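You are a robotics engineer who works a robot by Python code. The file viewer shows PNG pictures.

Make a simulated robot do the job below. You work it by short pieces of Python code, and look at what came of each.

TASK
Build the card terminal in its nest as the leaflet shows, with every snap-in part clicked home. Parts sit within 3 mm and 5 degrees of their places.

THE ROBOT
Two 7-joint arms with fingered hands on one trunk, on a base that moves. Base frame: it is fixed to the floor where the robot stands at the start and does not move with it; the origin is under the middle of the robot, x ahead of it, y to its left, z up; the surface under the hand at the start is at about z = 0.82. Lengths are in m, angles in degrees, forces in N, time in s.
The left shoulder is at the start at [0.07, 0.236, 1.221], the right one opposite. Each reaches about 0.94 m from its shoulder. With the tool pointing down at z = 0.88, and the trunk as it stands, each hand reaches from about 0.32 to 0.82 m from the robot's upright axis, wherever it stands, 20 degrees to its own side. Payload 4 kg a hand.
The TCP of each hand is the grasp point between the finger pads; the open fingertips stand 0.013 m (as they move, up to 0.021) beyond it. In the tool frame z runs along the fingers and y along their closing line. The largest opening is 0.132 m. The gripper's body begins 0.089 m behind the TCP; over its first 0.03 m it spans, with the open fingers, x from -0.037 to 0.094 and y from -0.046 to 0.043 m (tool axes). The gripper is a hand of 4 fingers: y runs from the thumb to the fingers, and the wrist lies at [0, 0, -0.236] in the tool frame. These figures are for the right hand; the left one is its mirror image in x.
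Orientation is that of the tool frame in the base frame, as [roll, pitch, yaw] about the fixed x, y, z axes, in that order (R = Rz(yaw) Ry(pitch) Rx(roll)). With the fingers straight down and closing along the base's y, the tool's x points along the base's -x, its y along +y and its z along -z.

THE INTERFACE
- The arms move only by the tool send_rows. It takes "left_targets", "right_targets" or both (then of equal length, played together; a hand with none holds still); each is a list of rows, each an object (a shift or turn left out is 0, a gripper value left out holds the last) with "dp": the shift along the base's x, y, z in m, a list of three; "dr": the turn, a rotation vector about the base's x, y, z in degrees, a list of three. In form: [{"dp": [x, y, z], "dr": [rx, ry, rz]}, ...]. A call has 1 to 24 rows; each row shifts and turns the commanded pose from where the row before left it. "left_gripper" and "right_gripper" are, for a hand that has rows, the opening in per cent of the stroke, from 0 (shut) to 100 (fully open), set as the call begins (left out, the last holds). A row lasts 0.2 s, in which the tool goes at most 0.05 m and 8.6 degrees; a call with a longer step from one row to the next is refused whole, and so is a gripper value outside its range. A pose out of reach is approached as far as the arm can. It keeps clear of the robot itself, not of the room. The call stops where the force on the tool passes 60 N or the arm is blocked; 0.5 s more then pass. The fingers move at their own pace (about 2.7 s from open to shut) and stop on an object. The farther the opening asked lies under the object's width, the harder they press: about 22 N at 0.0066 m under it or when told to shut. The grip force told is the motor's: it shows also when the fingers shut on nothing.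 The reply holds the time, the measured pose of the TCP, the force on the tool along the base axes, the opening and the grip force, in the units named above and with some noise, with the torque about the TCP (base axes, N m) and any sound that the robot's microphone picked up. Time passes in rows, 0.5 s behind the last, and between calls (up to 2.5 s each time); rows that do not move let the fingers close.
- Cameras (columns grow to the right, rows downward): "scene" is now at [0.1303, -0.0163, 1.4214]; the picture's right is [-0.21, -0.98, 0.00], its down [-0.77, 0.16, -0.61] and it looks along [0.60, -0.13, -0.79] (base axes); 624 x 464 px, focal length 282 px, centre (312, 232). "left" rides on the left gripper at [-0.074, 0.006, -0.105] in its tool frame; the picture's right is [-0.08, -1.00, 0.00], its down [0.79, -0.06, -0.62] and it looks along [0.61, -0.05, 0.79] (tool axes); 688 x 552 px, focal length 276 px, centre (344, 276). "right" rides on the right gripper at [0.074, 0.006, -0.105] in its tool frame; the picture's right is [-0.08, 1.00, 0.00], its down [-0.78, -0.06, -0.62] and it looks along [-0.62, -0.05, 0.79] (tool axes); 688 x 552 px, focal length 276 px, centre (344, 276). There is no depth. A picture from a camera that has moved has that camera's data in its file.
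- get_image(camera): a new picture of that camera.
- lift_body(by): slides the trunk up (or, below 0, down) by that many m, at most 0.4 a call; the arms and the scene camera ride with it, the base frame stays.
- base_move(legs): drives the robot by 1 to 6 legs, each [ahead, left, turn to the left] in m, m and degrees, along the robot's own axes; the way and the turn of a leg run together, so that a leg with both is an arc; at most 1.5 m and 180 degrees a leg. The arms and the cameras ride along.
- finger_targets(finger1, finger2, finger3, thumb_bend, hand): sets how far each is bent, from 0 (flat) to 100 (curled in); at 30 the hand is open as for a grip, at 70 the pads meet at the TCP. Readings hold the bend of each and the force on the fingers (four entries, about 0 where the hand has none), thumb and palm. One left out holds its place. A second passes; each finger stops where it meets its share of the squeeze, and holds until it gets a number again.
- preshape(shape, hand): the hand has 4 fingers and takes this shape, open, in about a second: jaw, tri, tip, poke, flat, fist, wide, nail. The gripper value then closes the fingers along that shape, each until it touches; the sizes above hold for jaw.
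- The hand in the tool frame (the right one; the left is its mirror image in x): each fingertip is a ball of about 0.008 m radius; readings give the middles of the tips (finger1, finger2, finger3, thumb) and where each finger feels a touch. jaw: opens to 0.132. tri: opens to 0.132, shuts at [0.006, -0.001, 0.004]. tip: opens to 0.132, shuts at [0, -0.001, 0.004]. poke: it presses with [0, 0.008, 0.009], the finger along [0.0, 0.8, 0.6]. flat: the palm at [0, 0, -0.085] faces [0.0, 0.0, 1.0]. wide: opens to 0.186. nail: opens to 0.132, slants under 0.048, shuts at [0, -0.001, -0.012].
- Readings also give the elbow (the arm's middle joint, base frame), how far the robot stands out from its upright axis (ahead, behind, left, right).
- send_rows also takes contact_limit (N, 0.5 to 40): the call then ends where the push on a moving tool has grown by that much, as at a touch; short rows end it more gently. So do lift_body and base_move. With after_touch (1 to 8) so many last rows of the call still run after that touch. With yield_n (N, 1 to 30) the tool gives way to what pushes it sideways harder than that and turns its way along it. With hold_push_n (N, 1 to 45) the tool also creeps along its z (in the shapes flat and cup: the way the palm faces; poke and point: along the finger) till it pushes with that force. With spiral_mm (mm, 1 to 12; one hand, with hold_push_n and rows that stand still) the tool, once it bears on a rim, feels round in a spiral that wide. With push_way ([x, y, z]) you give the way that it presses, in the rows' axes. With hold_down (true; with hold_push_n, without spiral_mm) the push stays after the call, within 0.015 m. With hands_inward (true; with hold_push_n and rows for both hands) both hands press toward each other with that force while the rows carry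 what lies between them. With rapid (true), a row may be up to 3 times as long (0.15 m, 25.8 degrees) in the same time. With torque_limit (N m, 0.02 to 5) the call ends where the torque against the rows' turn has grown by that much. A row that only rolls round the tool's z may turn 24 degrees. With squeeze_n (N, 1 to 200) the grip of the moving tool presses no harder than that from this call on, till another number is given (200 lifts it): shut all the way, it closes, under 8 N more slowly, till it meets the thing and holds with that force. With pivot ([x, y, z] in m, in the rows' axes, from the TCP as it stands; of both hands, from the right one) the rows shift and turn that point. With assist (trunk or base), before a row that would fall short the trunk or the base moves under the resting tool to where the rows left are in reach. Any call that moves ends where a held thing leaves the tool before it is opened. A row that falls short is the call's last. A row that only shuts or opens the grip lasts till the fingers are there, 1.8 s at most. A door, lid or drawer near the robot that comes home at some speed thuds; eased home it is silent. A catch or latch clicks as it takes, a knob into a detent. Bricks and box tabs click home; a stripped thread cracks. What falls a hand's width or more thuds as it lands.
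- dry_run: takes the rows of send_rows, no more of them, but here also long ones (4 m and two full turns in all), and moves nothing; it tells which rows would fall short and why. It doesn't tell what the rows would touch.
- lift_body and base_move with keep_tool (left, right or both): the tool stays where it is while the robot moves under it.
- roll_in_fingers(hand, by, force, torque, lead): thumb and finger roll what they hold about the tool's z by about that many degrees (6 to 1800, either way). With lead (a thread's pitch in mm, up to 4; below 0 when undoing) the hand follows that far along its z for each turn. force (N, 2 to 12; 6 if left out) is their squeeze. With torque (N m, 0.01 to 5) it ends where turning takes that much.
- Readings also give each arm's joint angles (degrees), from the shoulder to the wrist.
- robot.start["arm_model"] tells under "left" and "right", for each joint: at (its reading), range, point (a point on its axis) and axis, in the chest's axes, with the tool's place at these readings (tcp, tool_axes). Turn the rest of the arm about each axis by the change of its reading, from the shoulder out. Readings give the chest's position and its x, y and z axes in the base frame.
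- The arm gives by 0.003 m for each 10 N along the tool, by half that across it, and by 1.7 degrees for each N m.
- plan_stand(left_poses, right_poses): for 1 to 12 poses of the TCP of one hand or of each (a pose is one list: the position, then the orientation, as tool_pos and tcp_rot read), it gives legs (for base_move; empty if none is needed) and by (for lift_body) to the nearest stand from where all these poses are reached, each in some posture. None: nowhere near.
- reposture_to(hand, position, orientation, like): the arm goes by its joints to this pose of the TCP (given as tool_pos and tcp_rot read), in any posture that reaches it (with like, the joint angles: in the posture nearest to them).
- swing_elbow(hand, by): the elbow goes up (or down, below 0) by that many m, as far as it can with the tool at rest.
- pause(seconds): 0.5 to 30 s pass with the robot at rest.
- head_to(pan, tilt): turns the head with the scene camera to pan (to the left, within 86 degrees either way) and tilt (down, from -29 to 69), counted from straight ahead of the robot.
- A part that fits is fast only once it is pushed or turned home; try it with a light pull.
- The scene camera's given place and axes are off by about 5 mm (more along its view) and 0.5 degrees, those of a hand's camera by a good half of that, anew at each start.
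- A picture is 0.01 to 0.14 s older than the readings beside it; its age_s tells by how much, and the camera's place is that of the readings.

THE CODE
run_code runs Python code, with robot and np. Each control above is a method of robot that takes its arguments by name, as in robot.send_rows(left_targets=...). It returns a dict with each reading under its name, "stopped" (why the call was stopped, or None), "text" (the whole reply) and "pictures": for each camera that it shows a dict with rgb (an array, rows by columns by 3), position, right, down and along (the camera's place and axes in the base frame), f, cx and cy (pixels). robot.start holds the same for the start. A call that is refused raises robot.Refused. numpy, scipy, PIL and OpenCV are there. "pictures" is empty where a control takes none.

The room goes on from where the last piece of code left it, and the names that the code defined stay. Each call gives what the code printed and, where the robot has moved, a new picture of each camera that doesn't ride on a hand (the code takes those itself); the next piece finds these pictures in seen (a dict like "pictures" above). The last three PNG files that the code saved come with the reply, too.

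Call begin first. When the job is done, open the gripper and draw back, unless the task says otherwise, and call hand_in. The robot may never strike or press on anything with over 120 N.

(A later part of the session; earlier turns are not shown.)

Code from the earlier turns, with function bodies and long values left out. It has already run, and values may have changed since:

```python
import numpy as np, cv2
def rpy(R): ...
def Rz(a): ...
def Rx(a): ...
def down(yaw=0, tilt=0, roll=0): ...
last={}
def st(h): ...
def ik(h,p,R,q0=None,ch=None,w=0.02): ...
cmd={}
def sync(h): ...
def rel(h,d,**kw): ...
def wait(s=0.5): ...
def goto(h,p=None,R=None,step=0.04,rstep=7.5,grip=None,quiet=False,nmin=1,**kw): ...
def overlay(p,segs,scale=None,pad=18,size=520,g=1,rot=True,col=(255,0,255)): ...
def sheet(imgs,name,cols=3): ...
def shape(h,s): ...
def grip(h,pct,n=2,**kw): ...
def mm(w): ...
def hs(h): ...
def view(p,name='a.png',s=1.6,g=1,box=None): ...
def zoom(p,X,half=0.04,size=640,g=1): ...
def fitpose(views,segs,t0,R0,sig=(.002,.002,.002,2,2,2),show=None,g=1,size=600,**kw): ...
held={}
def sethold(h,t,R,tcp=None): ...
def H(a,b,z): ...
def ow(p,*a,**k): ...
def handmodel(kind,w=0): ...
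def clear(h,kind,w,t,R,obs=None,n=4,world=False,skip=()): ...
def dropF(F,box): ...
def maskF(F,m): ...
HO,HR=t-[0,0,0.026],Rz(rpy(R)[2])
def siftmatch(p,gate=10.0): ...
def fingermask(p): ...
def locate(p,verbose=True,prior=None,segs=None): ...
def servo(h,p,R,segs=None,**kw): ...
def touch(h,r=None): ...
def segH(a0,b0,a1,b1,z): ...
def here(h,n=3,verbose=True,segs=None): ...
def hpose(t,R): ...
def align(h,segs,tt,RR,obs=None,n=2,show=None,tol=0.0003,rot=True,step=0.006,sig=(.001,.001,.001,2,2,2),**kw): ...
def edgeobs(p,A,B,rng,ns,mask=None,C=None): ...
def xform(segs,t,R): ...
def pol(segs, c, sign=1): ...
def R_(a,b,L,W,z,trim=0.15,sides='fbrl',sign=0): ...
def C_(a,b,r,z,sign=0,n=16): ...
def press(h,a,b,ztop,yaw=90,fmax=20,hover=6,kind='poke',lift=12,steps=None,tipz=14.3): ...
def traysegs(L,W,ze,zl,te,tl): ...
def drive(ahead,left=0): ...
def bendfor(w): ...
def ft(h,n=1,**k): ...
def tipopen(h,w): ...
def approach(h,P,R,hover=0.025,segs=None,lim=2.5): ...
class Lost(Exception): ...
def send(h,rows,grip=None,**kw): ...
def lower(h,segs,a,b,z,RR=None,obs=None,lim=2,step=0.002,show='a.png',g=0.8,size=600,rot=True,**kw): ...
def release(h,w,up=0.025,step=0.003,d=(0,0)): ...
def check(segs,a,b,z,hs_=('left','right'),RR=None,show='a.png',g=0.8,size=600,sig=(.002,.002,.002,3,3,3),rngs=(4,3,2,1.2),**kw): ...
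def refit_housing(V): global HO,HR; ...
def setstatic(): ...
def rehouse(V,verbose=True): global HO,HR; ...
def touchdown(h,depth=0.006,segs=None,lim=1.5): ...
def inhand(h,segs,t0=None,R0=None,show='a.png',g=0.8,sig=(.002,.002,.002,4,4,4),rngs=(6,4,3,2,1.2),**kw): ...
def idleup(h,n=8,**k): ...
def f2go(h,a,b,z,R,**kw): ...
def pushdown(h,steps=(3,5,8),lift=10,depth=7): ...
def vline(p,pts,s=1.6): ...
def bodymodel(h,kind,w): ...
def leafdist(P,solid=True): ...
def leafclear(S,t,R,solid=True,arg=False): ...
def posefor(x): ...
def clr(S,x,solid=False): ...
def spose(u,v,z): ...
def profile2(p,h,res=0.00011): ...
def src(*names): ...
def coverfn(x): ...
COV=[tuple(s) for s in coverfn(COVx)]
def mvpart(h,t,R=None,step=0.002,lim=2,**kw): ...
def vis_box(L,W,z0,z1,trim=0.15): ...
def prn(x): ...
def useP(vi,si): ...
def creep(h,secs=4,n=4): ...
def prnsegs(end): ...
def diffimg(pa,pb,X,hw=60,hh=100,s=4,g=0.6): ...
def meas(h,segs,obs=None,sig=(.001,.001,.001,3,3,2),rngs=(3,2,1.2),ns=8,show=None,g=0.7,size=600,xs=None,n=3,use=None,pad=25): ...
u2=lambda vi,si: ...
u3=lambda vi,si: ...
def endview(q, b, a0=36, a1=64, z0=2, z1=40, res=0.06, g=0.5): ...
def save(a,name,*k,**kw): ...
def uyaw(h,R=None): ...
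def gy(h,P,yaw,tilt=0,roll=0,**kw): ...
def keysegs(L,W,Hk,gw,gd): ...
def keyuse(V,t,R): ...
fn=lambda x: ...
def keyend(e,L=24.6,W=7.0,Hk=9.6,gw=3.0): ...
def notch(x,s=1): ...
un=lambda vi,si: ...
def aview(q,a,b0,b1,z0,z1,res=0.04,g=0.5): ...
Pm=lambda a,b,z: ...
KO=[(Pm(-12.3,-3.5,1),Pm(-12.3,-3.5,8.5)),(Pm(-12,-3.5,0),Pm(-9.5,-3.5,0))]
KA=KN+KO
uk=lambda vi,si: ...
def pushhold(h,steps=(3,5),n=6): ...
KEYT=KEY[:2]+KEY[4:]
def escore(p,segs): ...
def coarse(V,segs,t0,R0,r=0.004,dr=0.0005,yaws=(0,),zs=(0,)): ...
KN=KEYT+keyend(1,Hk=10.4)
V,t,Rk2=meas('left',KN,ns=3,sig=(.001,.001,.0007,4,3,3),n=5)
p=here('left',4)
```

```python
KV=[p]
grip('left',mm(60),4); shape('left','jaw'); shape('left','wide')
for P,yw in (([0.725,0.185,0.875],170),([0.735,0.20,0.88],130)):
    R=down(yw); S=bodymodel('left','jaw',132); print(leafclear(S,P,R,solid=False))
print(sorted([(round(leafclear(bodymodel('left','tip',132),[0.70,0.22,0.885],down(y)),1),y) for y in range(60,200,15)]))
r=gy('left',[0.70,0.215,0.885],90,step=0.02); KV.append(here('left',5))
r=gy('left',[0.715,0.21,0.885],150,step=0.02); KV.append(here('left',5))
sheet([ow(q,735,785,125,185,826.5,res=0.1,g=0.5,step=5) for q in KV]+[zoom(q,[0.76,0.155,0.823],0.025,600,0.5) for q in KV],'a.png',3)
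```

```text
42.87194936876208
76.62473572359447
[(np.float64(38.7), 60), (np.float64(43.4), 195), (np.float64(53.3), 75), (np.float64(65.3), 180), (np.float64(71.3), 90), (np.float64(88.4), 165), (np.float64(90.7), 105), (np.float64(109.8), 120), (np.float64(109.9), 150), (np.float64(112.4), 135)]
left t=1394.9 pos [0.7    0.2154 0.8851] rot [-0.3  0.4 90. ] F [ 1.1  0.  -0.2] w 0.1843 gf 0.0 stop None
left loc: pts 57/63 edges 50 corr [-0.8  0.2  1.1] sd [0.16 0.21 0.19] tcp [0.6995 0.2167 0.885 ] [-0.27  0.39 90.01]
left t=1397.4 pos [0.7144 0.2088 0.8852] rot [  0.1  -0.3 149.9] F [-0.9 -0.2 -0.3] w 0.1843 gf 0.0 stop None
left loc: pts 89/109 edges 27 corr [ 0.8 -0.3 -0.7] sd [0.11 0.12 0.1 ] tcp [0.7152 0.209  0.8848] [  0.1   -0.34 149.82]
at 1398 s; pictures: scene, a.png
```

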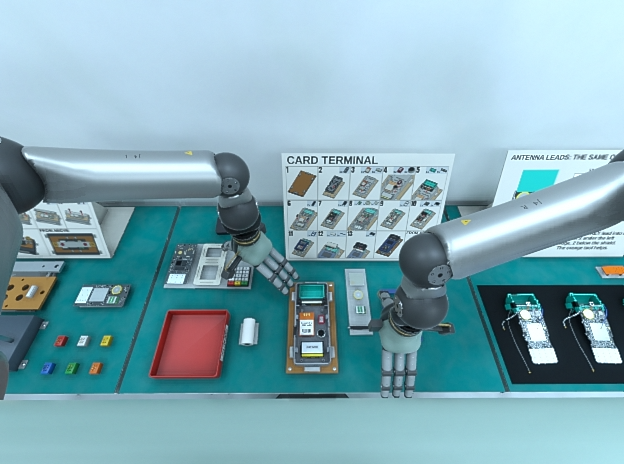

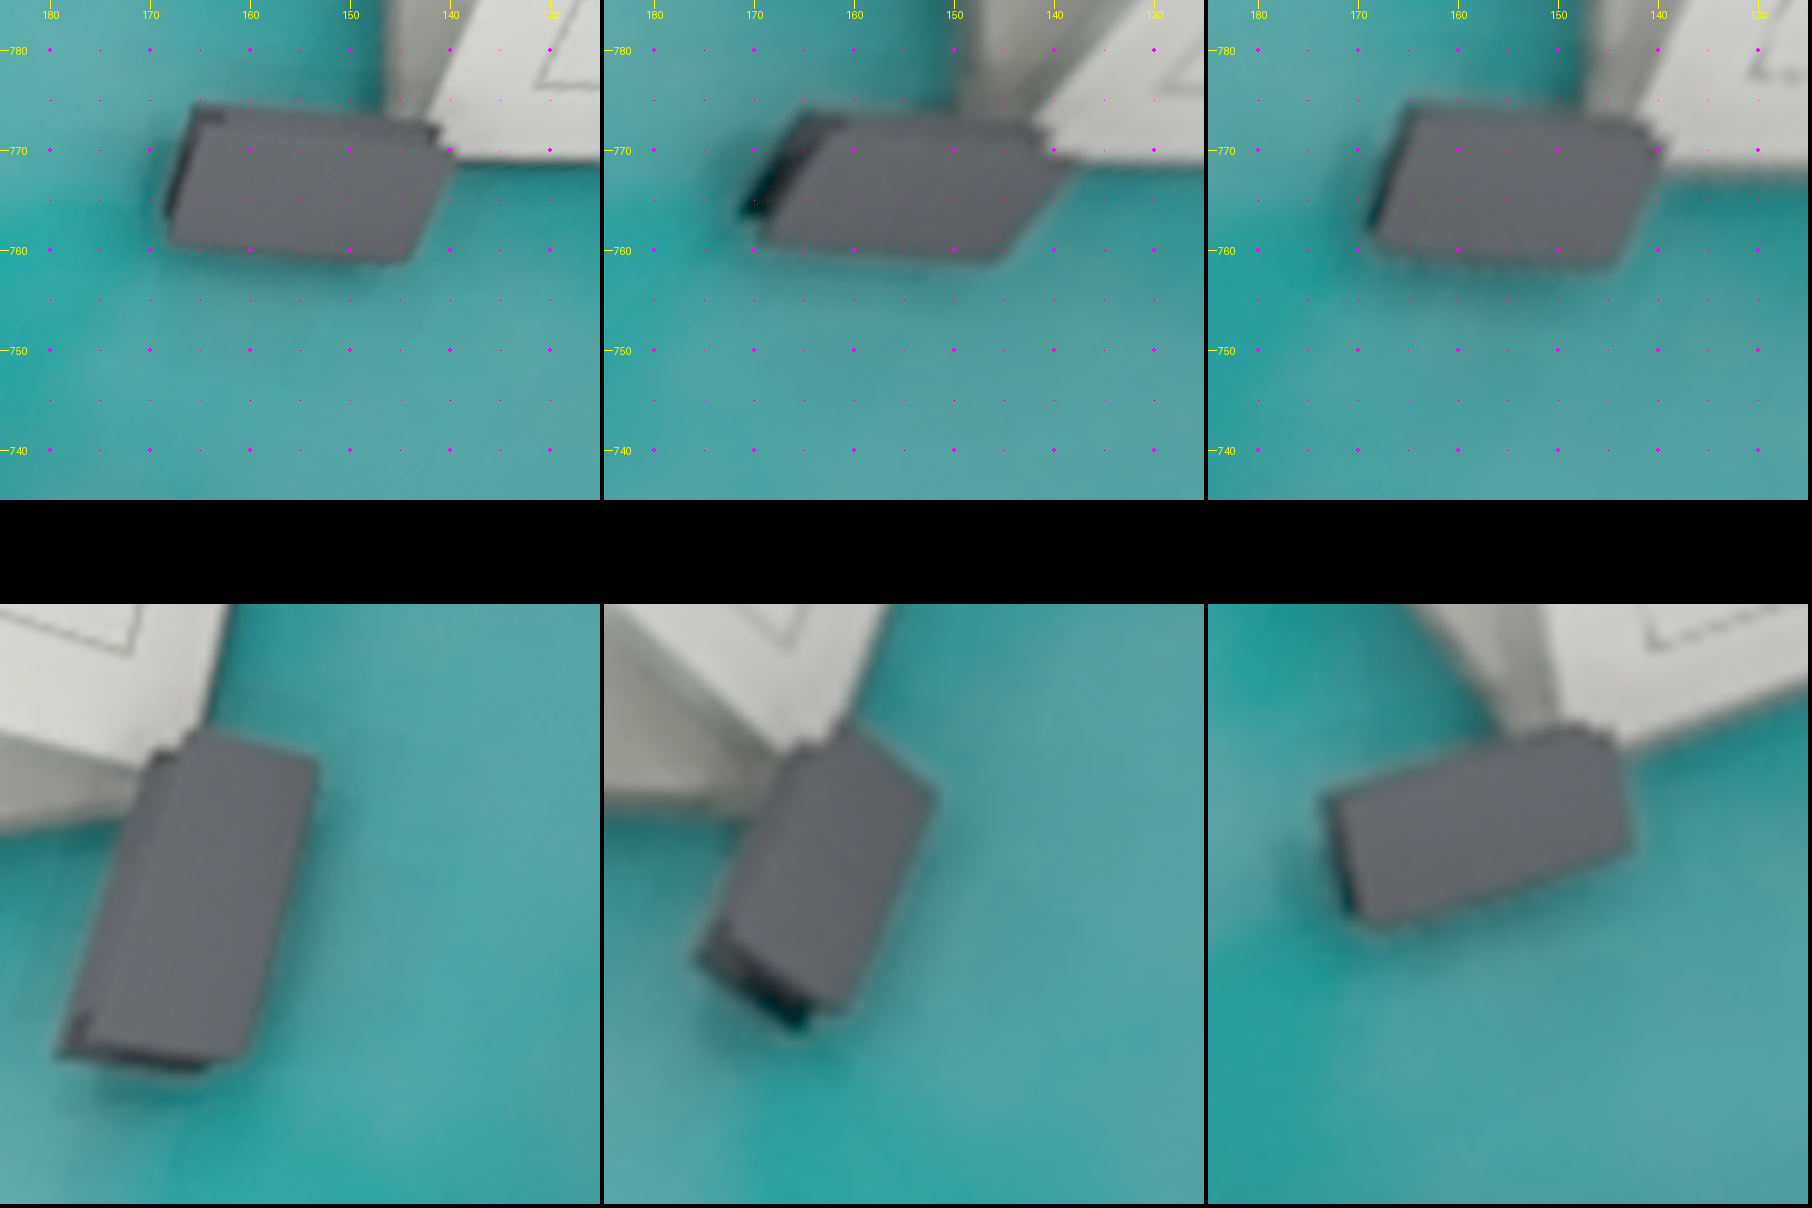

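```python
KF_=[(Pm(-11,3.5,0),Pm(11,3.5,0)),(Pm(-11,-3.5,10.4),Pm(11,-3.5,10.4)),(Pm(12.3,3.5,1),Pm(12.3,3.5,9.5)),(Pm(-12.3,3.5,1),Pm(-12.3,3.5,9.5))]
best=[]
for rl in (45,55,65,75):
    R=Rz(85)@Rx(rl); t0=np.array([0.7598,0.156,0.826])-R@Pm(0,3.5,0)
    t,Rk=fitpose(KV,KF_,t0,R,sig=(.002,.002,.002,10,10,5),ns=6,rngs=(3,2,1.2)); best.append((sum(escore(q,xform(KF_,t,Rk)) for q in KV),t,Rk))
_,t,Rk=max(best,key=lambda b:b[0]); print([round(b[0],1) for b in best])
box=[(Pm(-12.3,b,z),Pm(12.3,b,z)) for b in (-3.5,3.5) for z in (0,10.4)]
for s in xform(box,t,Rk): print((np.array(s)*1e3).round(1).tolist())
sheet([overlay(q,xform(KF_+box,t,Rk),g=0.5,size=600) for q in KV],'a.png',3)
```

```text
pose [0.7641 0.1545 0.8208] [30.13  2.69 84.53] moved [ 1.84 -1.31 -2.72] [ -4.02 -14.56  -0.11]
pose [0.7641 0.1545 0.8208] [30.12  2.69 84.54] moved [ 2.31 -1.35 -2.32] [ -4.91 -24.53   0.13]
pose [0.7641 0.1545 0.8208] [30.52  2.58 84.47] moved [ 2.79 -1.39 -2.04] [ -5.66 -34.1    0.26]
pose [0.7627 0.154  0.82  ] [53.38 17.36 75.36] moved [ 1.99 -1.93 -2.57] [-20.57 -18.22  -6.18]
[177.9, 177.9, 177.5, 160.3]
[[765.9, 141.9, 819.6], [768.3, 166.3, 818.5]]
[[771.2, 141.8, 828.6], [773.5, 166.3, 827.5]]
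[[759.9, 142.6, 823.1], [762.3, 167.1, 822.0]]
[[765.2, 142.5, 832.1], [767.5, 167.0, 831.0]]
at 1398 s; pictures: a.png
```

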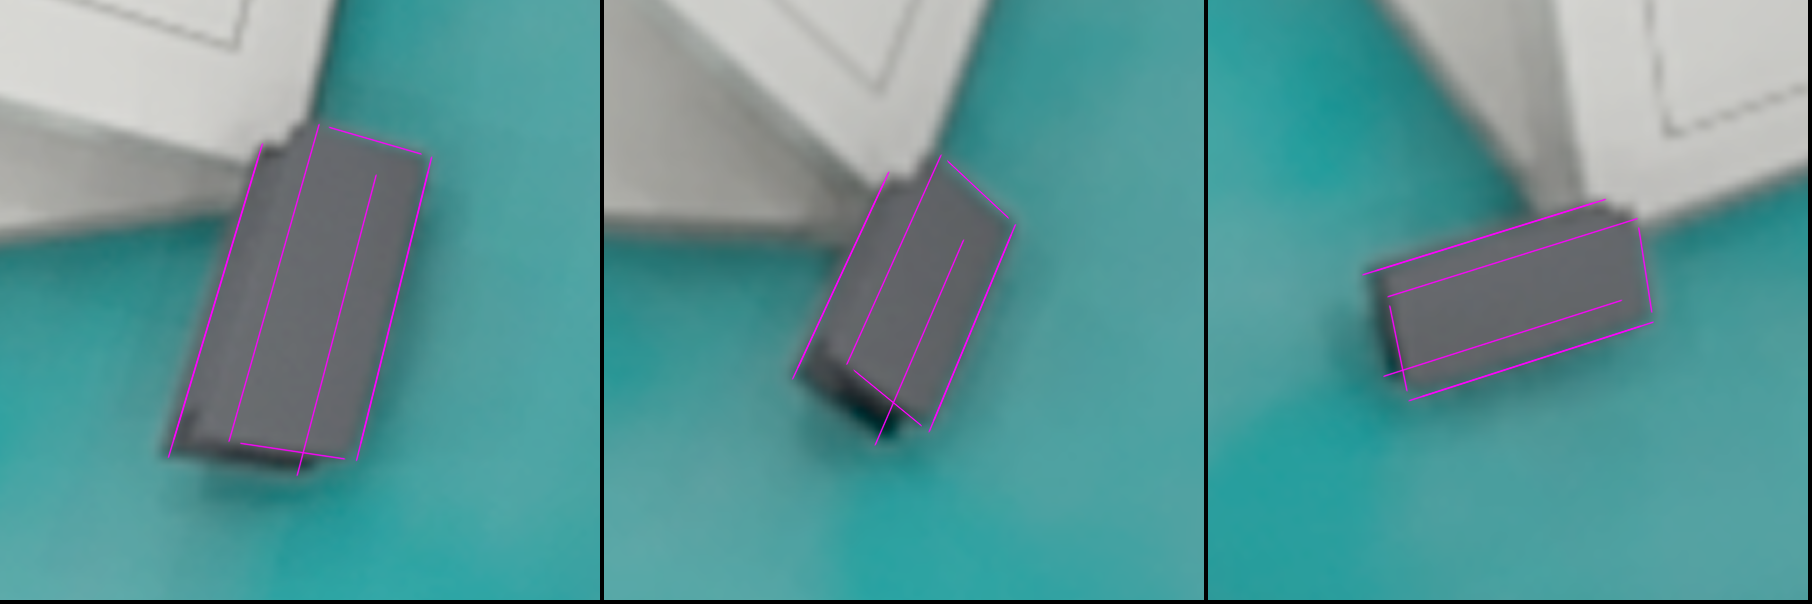

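```python
def tri(views,pts):
    A=np.zeros((3,3));b=np.zeros(3)
    for q,X in zip(views,pts):
        d=np.array(X)/1e3-q['position']; d/=np.linalg.norm(d); M=np.eye(3)-np.outer(d,d); A+=M; b+=M@q['position']
    return np.linalg.solve(A,b)*1e3
for pts in ([(760.7,168.3),(760.5,169.5),(760.5,168.3)],[(758.7,144.2),(758.7,145.0),(758.0,144.3)],[(769.5,139.3),(768.7,137.0),(770,138.7)],[(774.7,165.7),(774,164.7),(775,165.3)],[(763.3,168.7),(763.5,171.5),(762,169.3)]):
    print(tri(KV,[(a,b,826.5) for a,b in pts]).round(1))
print([q['position'].round(3) for q in KV])
```

```text
[761.7 167.6 824.3]
[759.6 143.  824.3]
[766.5 141.8 831.5]
[773.  166.6 829.1]
[766.5 166.6 819.9]
[array([0.685, 0.221, 0.988]), array([0.691, 0.292, 0.991]), array([0.647, 0.239, 0.991])]
at 1398 s; pictures: none, as the robot has not moved
```

```python
r=gy('left',[0.715,0.20,0.89],90,step=0.02,quiet=True); shape('left','jaw'); shape('left','poke'); wait(1); hs('left')
S=bodymodel('left','poke',0)
for yw,tl,rl in ((90,0,-15),(90,-10,-15),(100,-10,-20),(110,-5,-20),(120,0,-20)):
    R=down(yw,tl,rl); out=[]
    for B in ([0.785,0.159,0.8365],[0.785,0.159,0.85],[0.76,0.159,0.86],[0.771,0.159,0.8365]):
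        P=np.array(B)-R@Pm(0,0,4); d=leafclear(S,P,R,solid=False,arg=True); out.append((round(d[0],1),d[1][:3].tolist()))
    print(yw,tl,rl,out,ik('left',P,R)[1:3])
```

```text
left poke w 0.0 gf 0.1 ff [0.0, 0.0, 0.1, 0.0, 0.0, 0.0] tips [[-23.0, 11.2, -32.7], [1.1, 10.9, -33.2], [22.7, 11.6, -33.5], [-0.4, 0.1, 3.1]]
90 0 -15 [(np.float64(5.5), [0.0, -31.0, -39.0]), (np.float64(6.0), [0.0, -24.0, -22.0]), (np.float64(15.7), [0.0, -17.0, -6.0]), (np.float64(6.3), [0.0, -20.0, -14.0])] (np.float64(1.7075810568719944e-06), np.float64(22.938056162172373))
90 -10 -15 [(np.float64(8.3), [0.0, -0.0, 4.0]), (np.float64(7.2), [0.0, -0.0, 4.0]), (np.float64(17.2), [0.0, -17.0, -6.0]), (np.float64(7.3), [0.0, -0.0, 4.0])] (np.float64(9.044193661196074e-07), np.float64(33.19053856389784))
100 -10 -20 [(np.float64(8.4), [0.0, -0.0, 4.0]), (np.float64(7.3), [0.0, -0.0, 4.0]), (np.float64(18.4), [3.0, 0.0, 14.0]), (np.float64(7.4), [0.0, -0.0, 4.0])] (np.float64(4.944040288161785e-06), np.float64(32.04148371720827))
110 -5 -20 [(np.float64(8.4), [0.0, -0.0, 4.0]), (np.float64(7.3), [0.0, -0.0, 4.0]), (np.float64(19.0), [3.0, 0.0, 14.0]), (np.float64(7.5), [0.0, -0.0, 4.0])] (np.float64(2.1082941731231134e-06), np.float64(21.842645586597563))
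120 0 -20 [(np.float64(5.7), [23.0, 11.0, -33.0]), (np.float64(7.4), [0.0, -0.0, 4.0]), (np.float64(19.9), [0.0, -0.0, 4.0]), (np.float64(7.5), [0.0, -0.0, 4.0])] (np.float64(1.5401966775555763e-07), np.float64(16.50311112912013))
at 1403 s; pictures: scene
```

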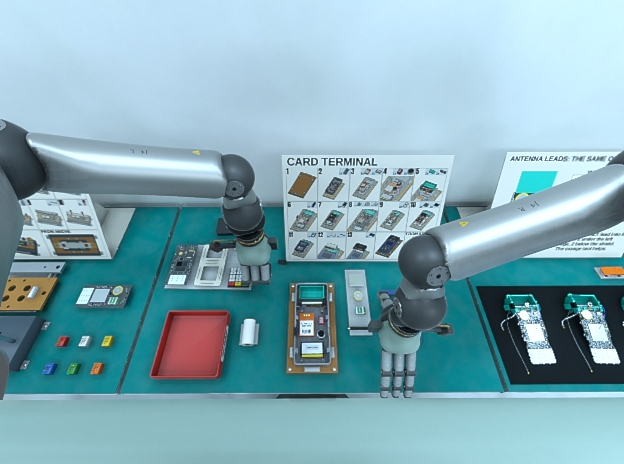

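```python
Rn=down(90,-10,-15)
def ballgo(h,B,R,idx=3,**kw):
    return goto(h,np.array(B)-R@np.array(last[h+'_fingertips'][idx]),R,quiet=True,**kw)
def ballat(h,idx=3): return cmd[h][0]+cmd[h][1]@np.array(last[h+'_fingertips'][idx])
r=goto('right',[0.66,0.0,0.90],down(70),step=0.03)
r=ballgo('left',[0.76,0.175,0.865],Rn,step=0.015); p=here('left',3,False)
r=ballgo('left',[0.785,0.162,0.852],Rn,step=0.005,contact_limit=2); p=here('left',3); print(ballat('left'))
r=ballgo('left',[0.785,0.158,0.8365],Rn,step=0.002,contact_limit=1.5); p=here('left',3); print(ballat('left'))
q=here('right',4)
sheet([zoom(p,[0.77,0.156,0.828],0.03,800,0.5),zoom(q,[0.77,0.156,0.828],0.03,800,0.5)],'a.png')
```

```text
right t=1404.9 pos [0.6592 0.0025 0.9007] rot [ 0.1  0.5 70.3] F [-0.1 -0.3  1.1] w 0.1854 gf 0.1 stop None
left loc: pts 0/0 edges 6 corr [-0.  -0.2  0.2] sd [0.8  0.65 0.41] tcp [0.7823 0.1612 0.8553] [-14.8  10.   89.8]
[0.7835 0.1608 0.8513]
left loc: pts 0/0 edges 3 corr [ 0. -0. -0.] sd [0.8  0.72 0.42] tcp [0.7839 0.158  0.8428] [-14.8  10.   89.8]
[0.785  0.1577 0.8387]
right loc: pts 196/239 edges 80 corr [ 0.3 -0.5  0.2] sd [0.08 0.06 0.06] tcp [0.658  0.0012 0.9011] [-0.03  0.41 70.35]
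at 1412 s; pictures: scene, a.png
```

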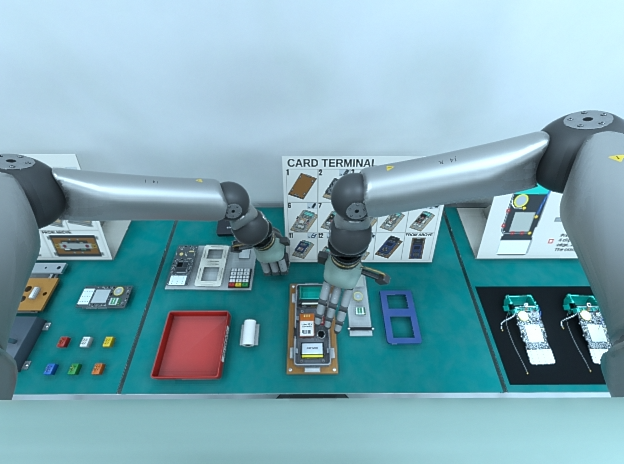

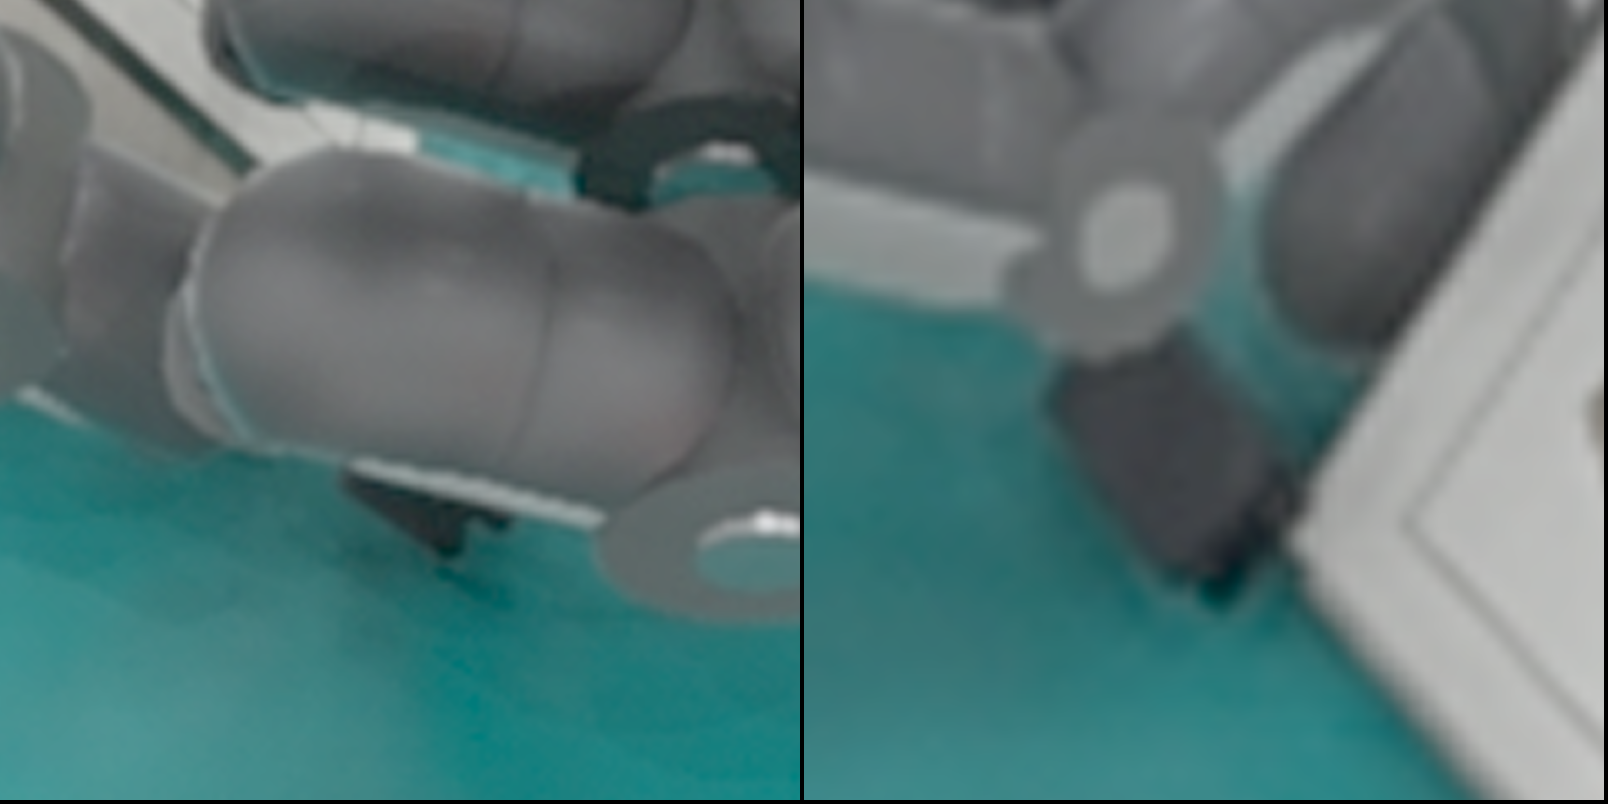

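```python
im=[]
for u in (0.780,0.777,0.775):
    r=ballgo('left',[u,0.158,0.8365],Rn,step=0.0008); sync('left'); print(ballat('left'),last['left_finger forces'])
    q=here('right',3,False); im.append(zoom(q,[0.767,0.156,0.828],0.025,620,0.5))
sheet(im,'a.png')
```

```text
[0.7801 0.1572 0.8349] [0.0, 0.0, 0.0, 0.0, 0.1, 0.0]
[0.7783 0.1587 0.8368] [0.1, 0.0, 0.0, 0.0, 0.0, 0.1]
[0.7746 0.1583 0.8354] [0.0, 0.0, 0.1, 0.0, 0.0, 0.0]
at 1418 s; pictures: scene, a.png
```

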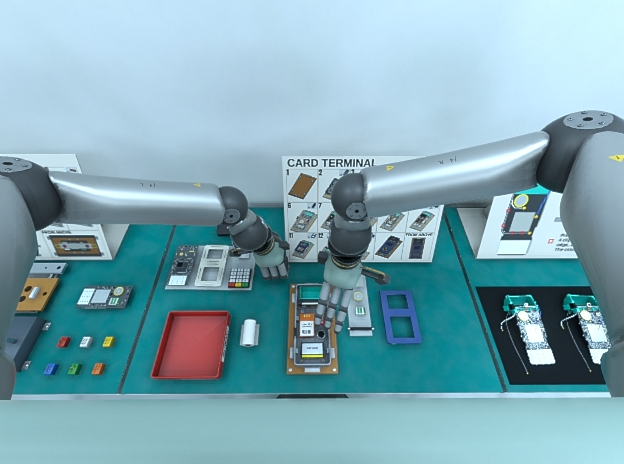

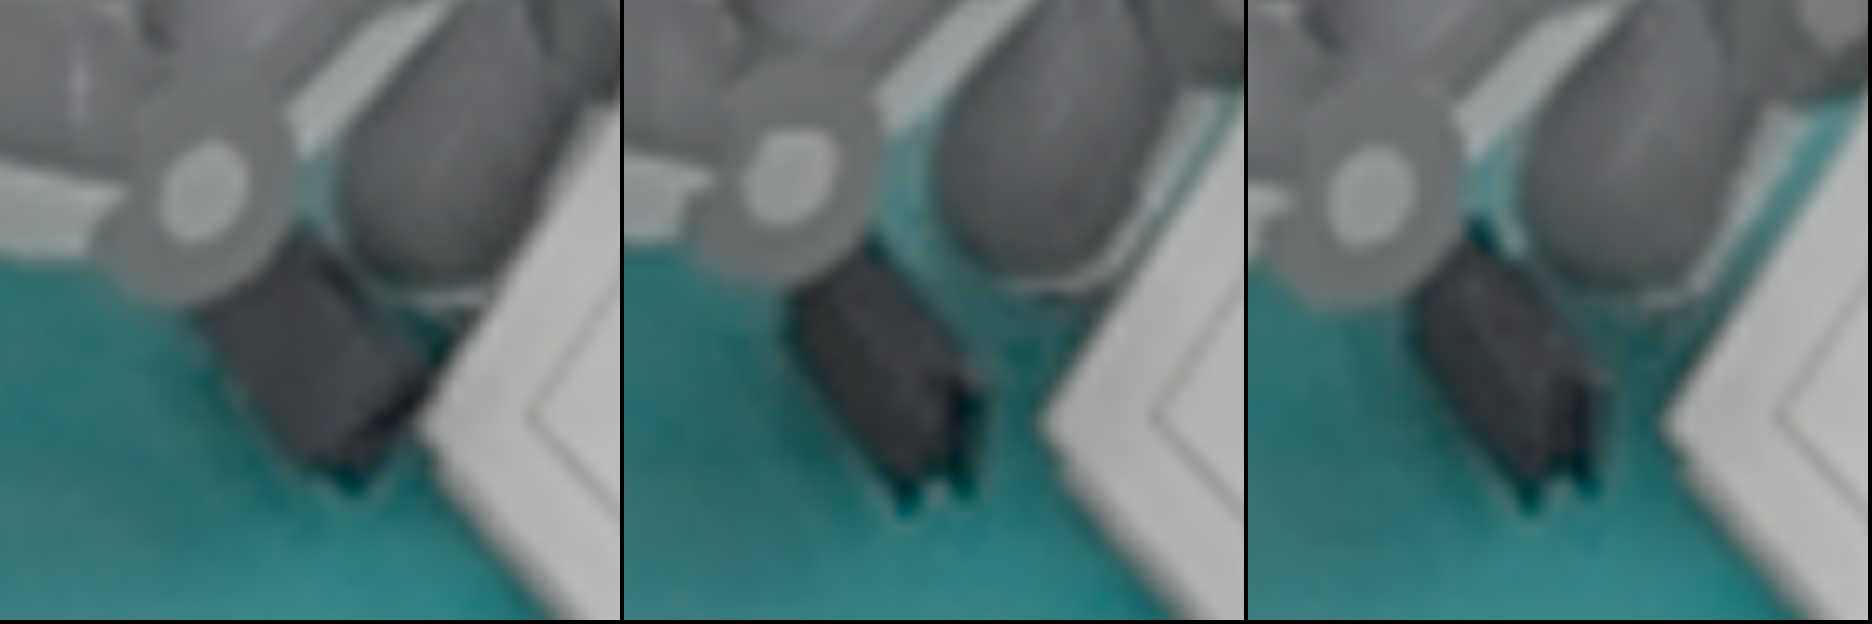

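```python
r=ballgo('left',[0.778,0.160,0.842],Rn,step=0.002); r=ballgo('left',[0.778,0.166,0.865],Rn,step=0.005)
r=goto('left',[0.735,0.185,0.885],down(90),step=0.015,quiet=True)
shape('left','jaw'); grip('left',mm(16),8); grip('left',mm(16),6); hs('left')
r=goto('left',[0.748,0.168,0.862],down(88),step=0.008,quiet=True,contact_limit=3)
V=[here('left',5),here('right',5)]
t,Rk=coarse(V,KEYT,[0.761,0.155,0.8201],Rz(85),yaws=(-8,-4,0,4,8))
Pk,Rk=fitpose(V,KEYT,t,Rk,sig=(.001,.001,.0005,0,0,2),ns=3,rngs=(2,1.2),show='a.png',g=0.5,size=700); ky=rpy(Rk)[2]
S=bodymodel('left','jaw',16)
for off in (0,0.004,0.007):
  for rl in (0,3):
    P=Pk+Rk@np.array([off,0,0.016]); d=leafclear(S,P,down(ky,0,rl),solid=False,arg=True); print(off,rl,round(d[0],1),d[1])
```

```text
left jaw w 0.0166 gf 0.0 ff [0.0, 0.0, 0.0, 0.0, 0.0, 0.0] tips [[-22.8, 15.8, 5.3], [0.3, 15.1, 4.6], [23.2, 15.7, 3.9], [0.4, -18.8, 3.4]]
left loc: pts 35/38 edges 29 corr [ 0.7  1.3 -1.3] sd [0.13 0.2  0.15] tcp [0.7483 0.1687 0.8623] [ 0.49  0.18 87.99]
right loc: pts 194/237 edges 79 corr [ 0.2 -0.6  0.2] sd [0.08 0.06 0.06] tcp [0.658  0.001  0.9011] [-0.03  0.4  70.34]
pose [0.762  0.1547 0.8202] [ 0.   0.  86.2] moved [0.46 0.17 0.1 ] [0.  0.  1.2]
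0 0 -1.8 [  0. -43. -52.  11.]
0 3 -2.0 [  0. -43. -52.  11.]
0.004 0 2.2 [  0. -43. -52.  11.]
0.004 3 2.0 [  0. -43. -52.  11.]
0.007 0 5.2 [  0. -43. -52.  11.]
0.007 3 5.0 [  0. -43. -52.  11.]
at 1432 s; pictures: scene, a.png
```

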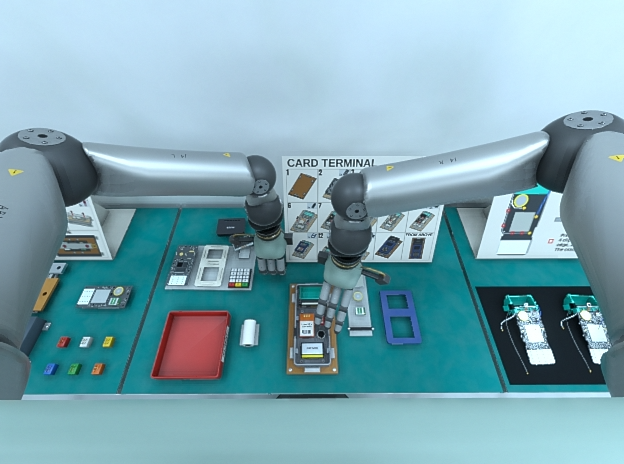

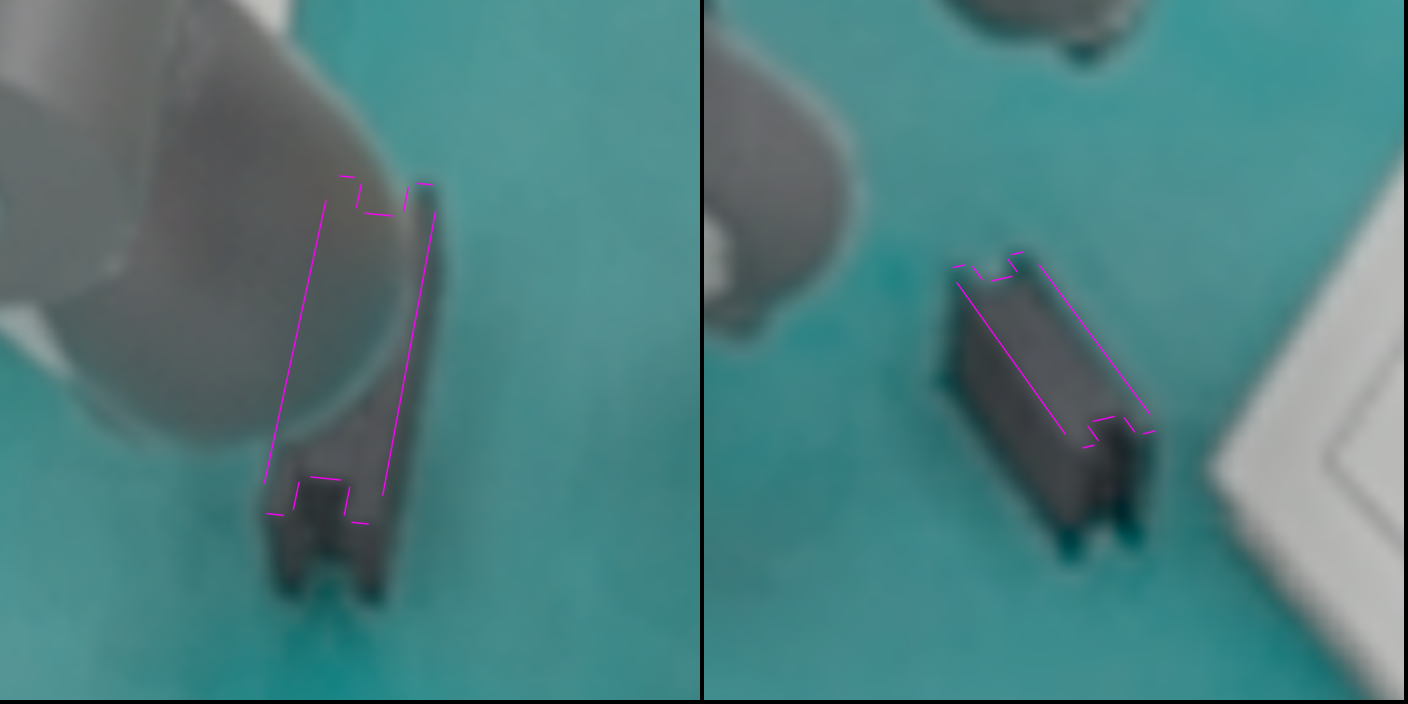

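```python
KS=xform(KEYT,Pk,Rk); Rg=down(93,0,2.5); P=Pk+np.array([-0.0007,0.0015,0]); 
print([round(leafclear(S,[P[0],P[1],z],Rg,solid=False),1) for z in (0.836,0.845,0.855)])
r=goto('left',[P[0],P[1]+0.002,0.852],Rg,step=0.004,contact_limit=2,quiet=True); p=here('left',4,segs=KS)
r=goto('left',[P[0],P[1],0.841],Rg,step=0.002,contact_limit=2,quiet=True); p=here('left',4,segs=KS)
r=goto('left',[P[0],P[1],0.834],Rg,step=0.0007,contact_limit=1.8,quiet=True); p=here('left',4,segs=KS); hs('left'); touch('left',wait(0.5))
q=here('right',4,False)
sheet([overlay(p,KS,g=0.5,size=800,pad=35),zoom(q,[0.767,0.156,0.835],0.04,800,0.5)],'a.png')
```

```text
[np.float64(4.9), np.float64(5.1), np.float64(5.2)]
left loc: pts 35/37 edges 44 corr [ 0.1  0.3 -0.4] sd [0.08 0.16 0.16] tcp [0.761  0.1577 0.8519] [ 2.38  0.09 92.69]
left loc: pts 23/25 edges 40 corr [ 0.4 -0.1  0. ] sd [0.09 0.18 0.17] tcp [0.7615 0.1559 0.8413] [ 2.43  0.   93.21]
   >> stopped in row 11 (left hand): the force on the tool changed by as much as was asked; the commanded pose now lies on the row's line, as far along as the tool got
left loc: pts 19/19 edges 45 corr [1.2 1.3 0.5] sd [0.08 0.2  0.19] tcp [0.7618 0.1564 0.8352] [ 2.42  0.01 93.21]
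    left jaw w 0.0166 gf 0.1 ff [0.0, 0.0, 0.0, 0.1, 0.0, 0.0] tips [[-22.8, 15.8, 5.3], [0.3, 15.1, 4.6], [23.2, 15.7, 3.9], [0.0, -17.4, 2.7]]
    ['left_mean force: [0.0, -0.42, -0.29]']
at 1440 s; pictures: scene, a.png
```

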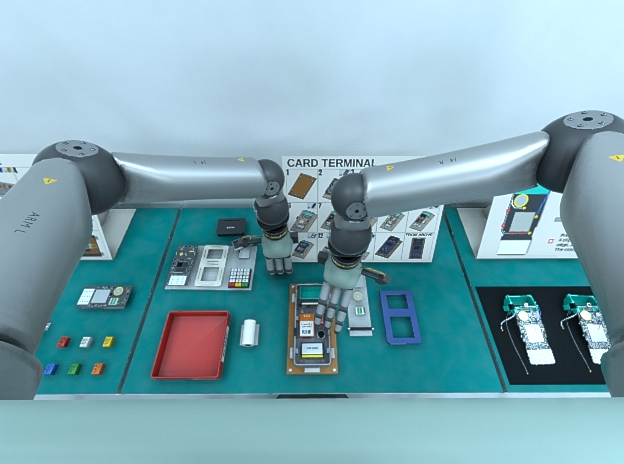

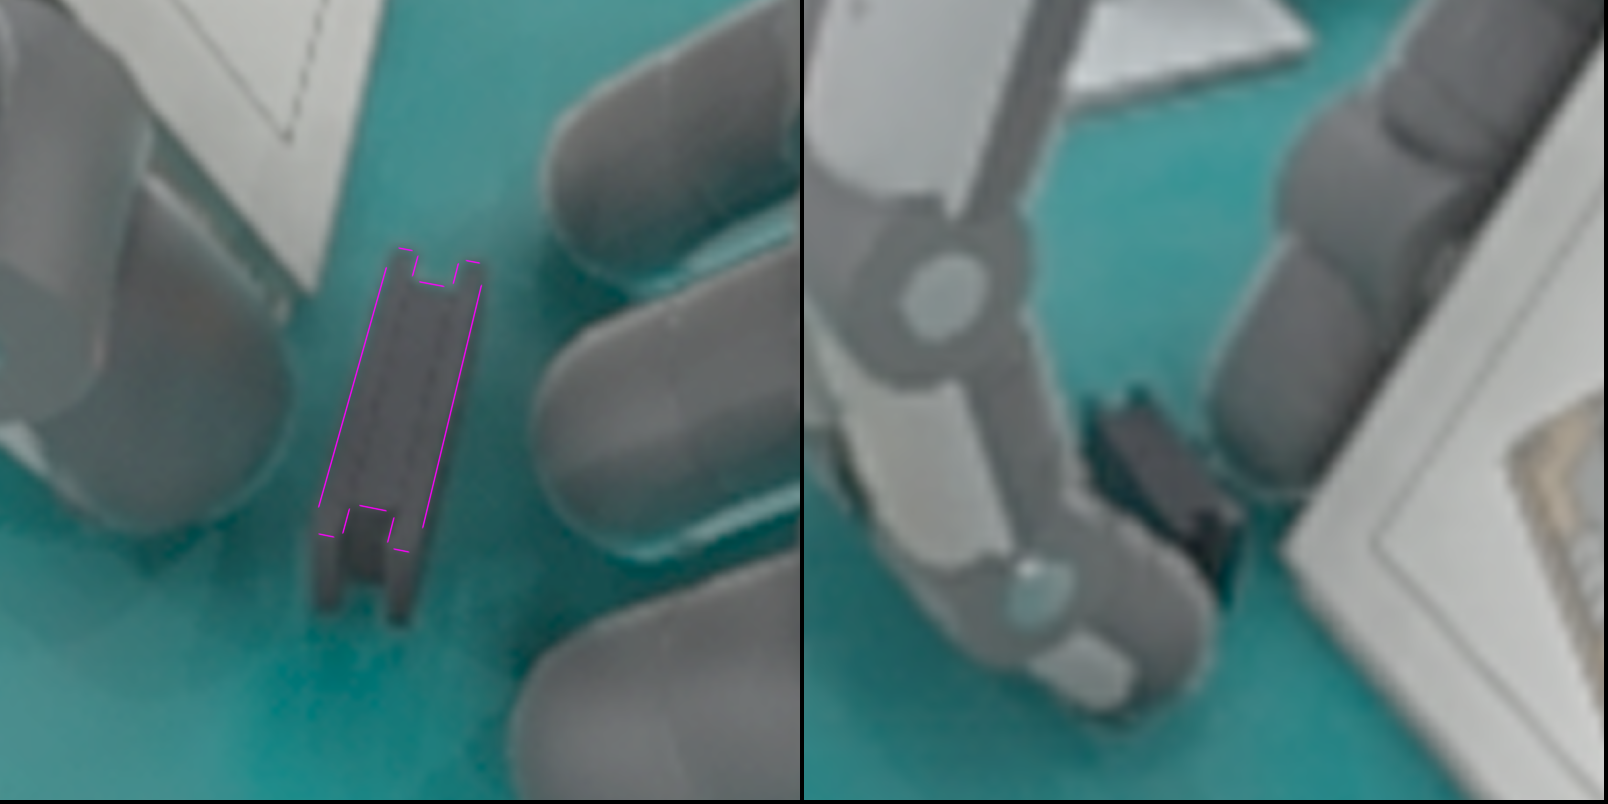

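```python
sethold('left',Pk,Rz(92))
r=grip('left',0,5,squeeze_n=3); hs('left'); touch('left',r)
r=rel('left',[-0.001,0,0.0025],step=0.001,quiet=True); r=wait(1); hs('left'); touch('left',r)
V,t,Rk2=meas('left',KN,ns=3,sig=(.001,.001,.0007,5,3,4),n=5); print(held['left'][0]*1e3); pa=V[0]
r=rel('left',[-0.028,0.002,0],step=0.004,quiet=True); hs('left')
V,t,Rk2=meas('left',KN,ns=3,sig=(.001,.001,.0007,5,3,4),n=5); print(held['left'][0]*1e3)
sheet([overlay(V[0],xform(KN,t,Rk2),g=0.45,size=800,pad=20),diffimg(pa,V[0],t+[0,0,0.008],50,50,8)[1]],'a.png')
```

```text
left jaw w 0.0023 gf 3.1 ff [0.0, 2.2, 0.1, 0.0, 2.2, 0.0] tips [[-23.1, 5.8, 4.7], [-0.1, 9.3, 5.9], [22.8, 6.5, 4.8], [0.6, -12.2, 3.7]]
    ['left_mean force: [-0.12, 0.09, 0.12]', 'left_touch: [-, [-0.0001, 0.0036, 0.0053], -, [0.0004, -0.0042, 0.0054]]']
    left jaw w 0.0023 gf 3.4 ff [0.0, 2.0, 0.0, 0.1, 2.0, 0.0] tips [[-23.1, 5.8, 4.7], [-0.1, 9.3, 5.9], [22.8, 6.5, 4.8], [0.6, -12.2, 3.7]]
    ['left_mean force: [0.07, 0.14, 0.06]', 'left_touch: [-, [-0.0004, 0.0041, 0.0044], -, [-0.0001, -0.004, 0.0056]]']
   part H [171.91  85.64  -6.81] rpy [-4.11  1.44 89.82] | slip [ 0.01 -0.33  0.07] [-1.4 -4.1 -2.2] | tcp [171.8  87.7   8.1] ff [0.1, 2.1, 0.0, 0.1, 2.0, 0.0]
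[ 2.0545 -0.6359 14.8888]
    left jaw w 0.0023 gf 2.5 ff [0.0, 2.2, 0.0, 0.0, 2.3, 0.1] tips [[-23.1, 5.8, 4.7], [-0.1, 9.3, 5.9], [22.8, 6.5, 4.8], [0.6, -12.2, 3.7]]
   part H [144.48  86.72  -6.4 ] rpy [-4.45  0.15 89.38] | slip [ 0.09  0.15 -0.03] [ 1.3 -0.4 -0.4] | tcp [144.3  88.6   8.5] ff [0.0, 2.2, 0.0, 0.0, 2.3, 0.0]
[ 1.9074 -0.7379 14.9107]
at 1447 s; pictures: scene, a.png
```

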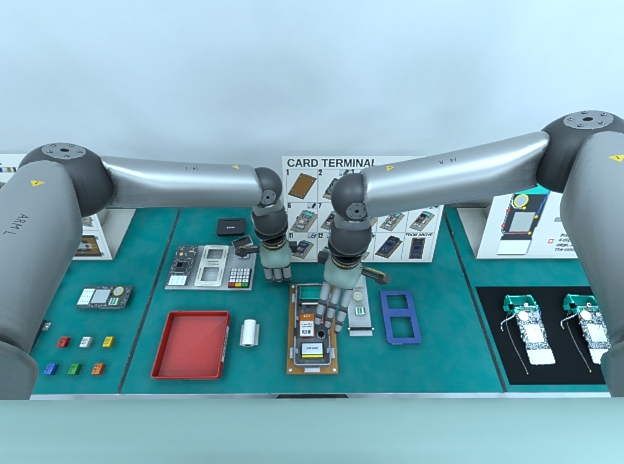

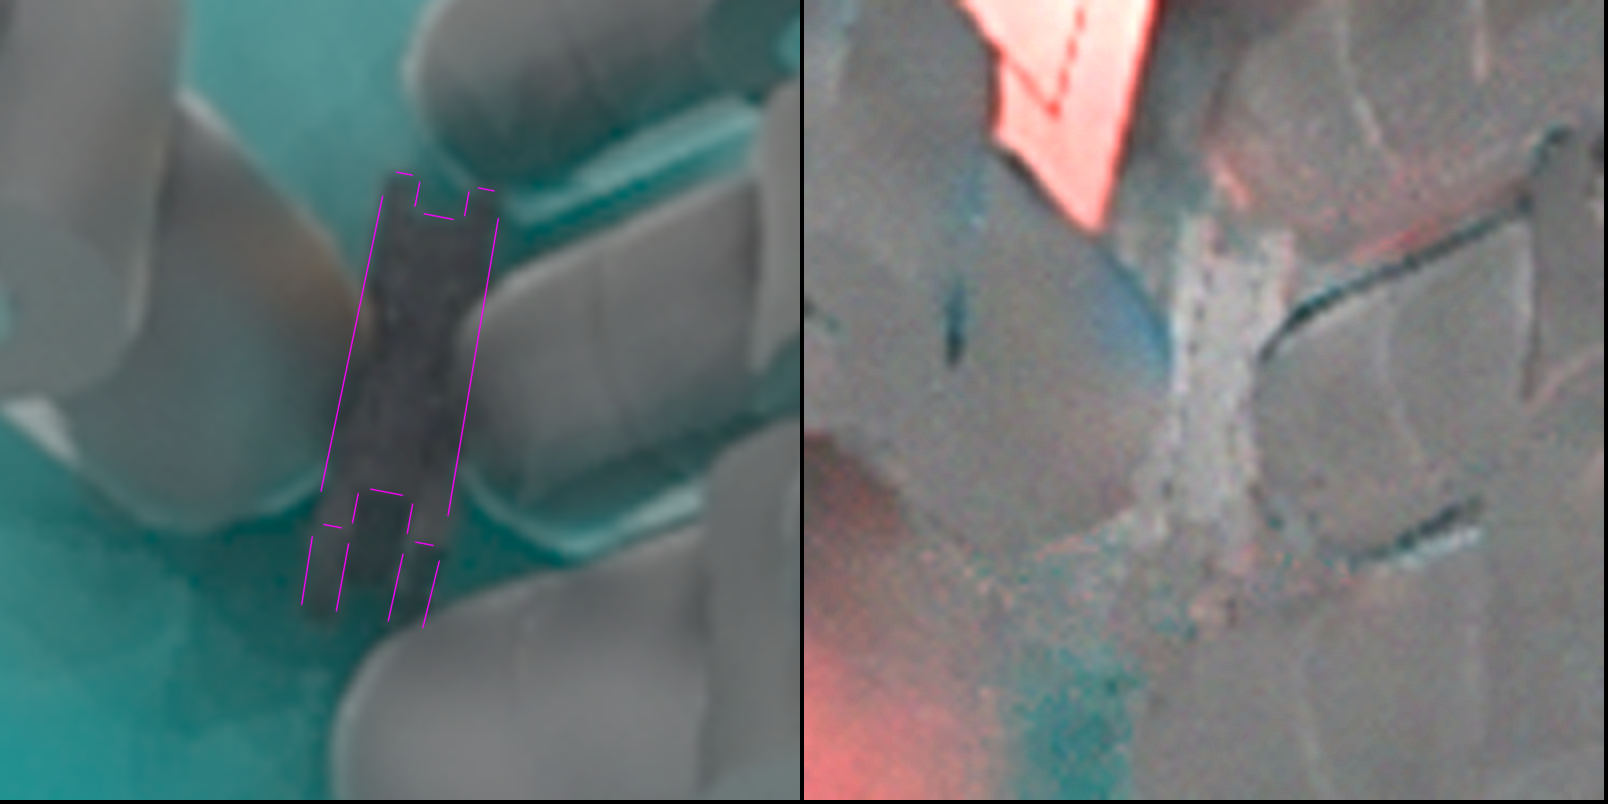

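```python
r=goto('right',[0.62,-0.12,0.92],down(90),step=0.03,quiet=True); r=goto('right',[0.655,-0.275,0.89],down(90),step=0.03)
S=bodymodel('left','jaw',6); Rc=cmd['left'][1]
way=[[0.730,0.15,0.846],[0.730,0.07,0.846],[0.730,0.02,0.846],[0.732,-0.005,0.860],[0.732,-0.10,0.860],[0.70,-0.156,0.852]]
print([(round(leafclear(S,P,Rc),1),clear('left','jaw',6,P,Rc,n=1)) for P in way])
for P in way:
    r=goto('left',P,Rc,step=0.006,quiet=True); print(last['left_finger forces'],last['left_fingertips'][1],last['left_fingertips'][3])
V,t,Rk2=meas('left',KN,ns=3,sig=(.001,.001,.0007,5,3,4),n=5,xs=COV); print(held['left'][0]*1e3)
view(V[0],'a.png',1.4,0.7)
```

```text
right t=1450.6 pos [ 0.6552 -0.2751  0.8904] rot [-0.1  0.  90.1] F [-0.   0.2  0.9] w 0.1854 gf 0.1 stop None
[(np.float64(11.9), [(12.3, 'f1', 'wallF')]), (np.float64(9.7), [(4.6, 'f3', 'wallF')]), (np.float64(9.7), [(4.6, 'f3', 'wallF')]), (np.float64(15.3), [(15.4, 'f3', 'wallF')]), (np.float64(15.3), [(86.2, 'f3', 'nest')]), (np.float64(38.4), [(137.2, 'f3', 'nest')])]
[0.1, 2.3, 0.0, 0.0, 2.3, 0.0] [-0.0001, 0.0093, 0.0059] [0.0006, -0.0122, 0.0037]
[0.0, 2.4, 0.0, 0.1, 2.2, 0.0] [-0.0001, 0.0093, 0.0059] [0.0006, -0.0122, 0.0037]
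[0.0, 2.3, 0.0, 0.0, 2.3, 0.0] [-0.0001, 0.0093, 0.0059] [0.0006, -0.0122, 0.0037]
[0.0, 2.3, 0.0, 0.0, 2.3, 0.1] [-0.0001, 0.0093, 0.0059] [0.0006, -0.0122, 0.0037]
[0.0, 2.3, 0.1, 0.0, 2.3, 0.0] [-0.0001, 0.0093, 0.0059] [0.0006, -0.0122, 0.0037]
   >> left hand out of reach, approached as far as the arm can: row 2 (row 2: the arm would meet the robot's body; short by 0.006 m and 0.0 degrees)
[0.0, 2.4, 0.1, 0.1, 2.3, 0.0] [-0.0001, 0.0093, 0.0059] [0.0006, -0.0122, 0.0037]
   part H [ 140.16 -174.28   14.86] rpy [-3.82  0.35 89.81] | slip [-0.14  0.13 -0.04] [-0.3  0.7  0.5] | tcp [ 140.1 -172.5   29.8] ff [0.0, 2.3, 0.0, 0.1, 2.3, 0.0]
[ 1.7709 -0.6053 14.9595]
at 1464 s; pictures: scene, a.png
```

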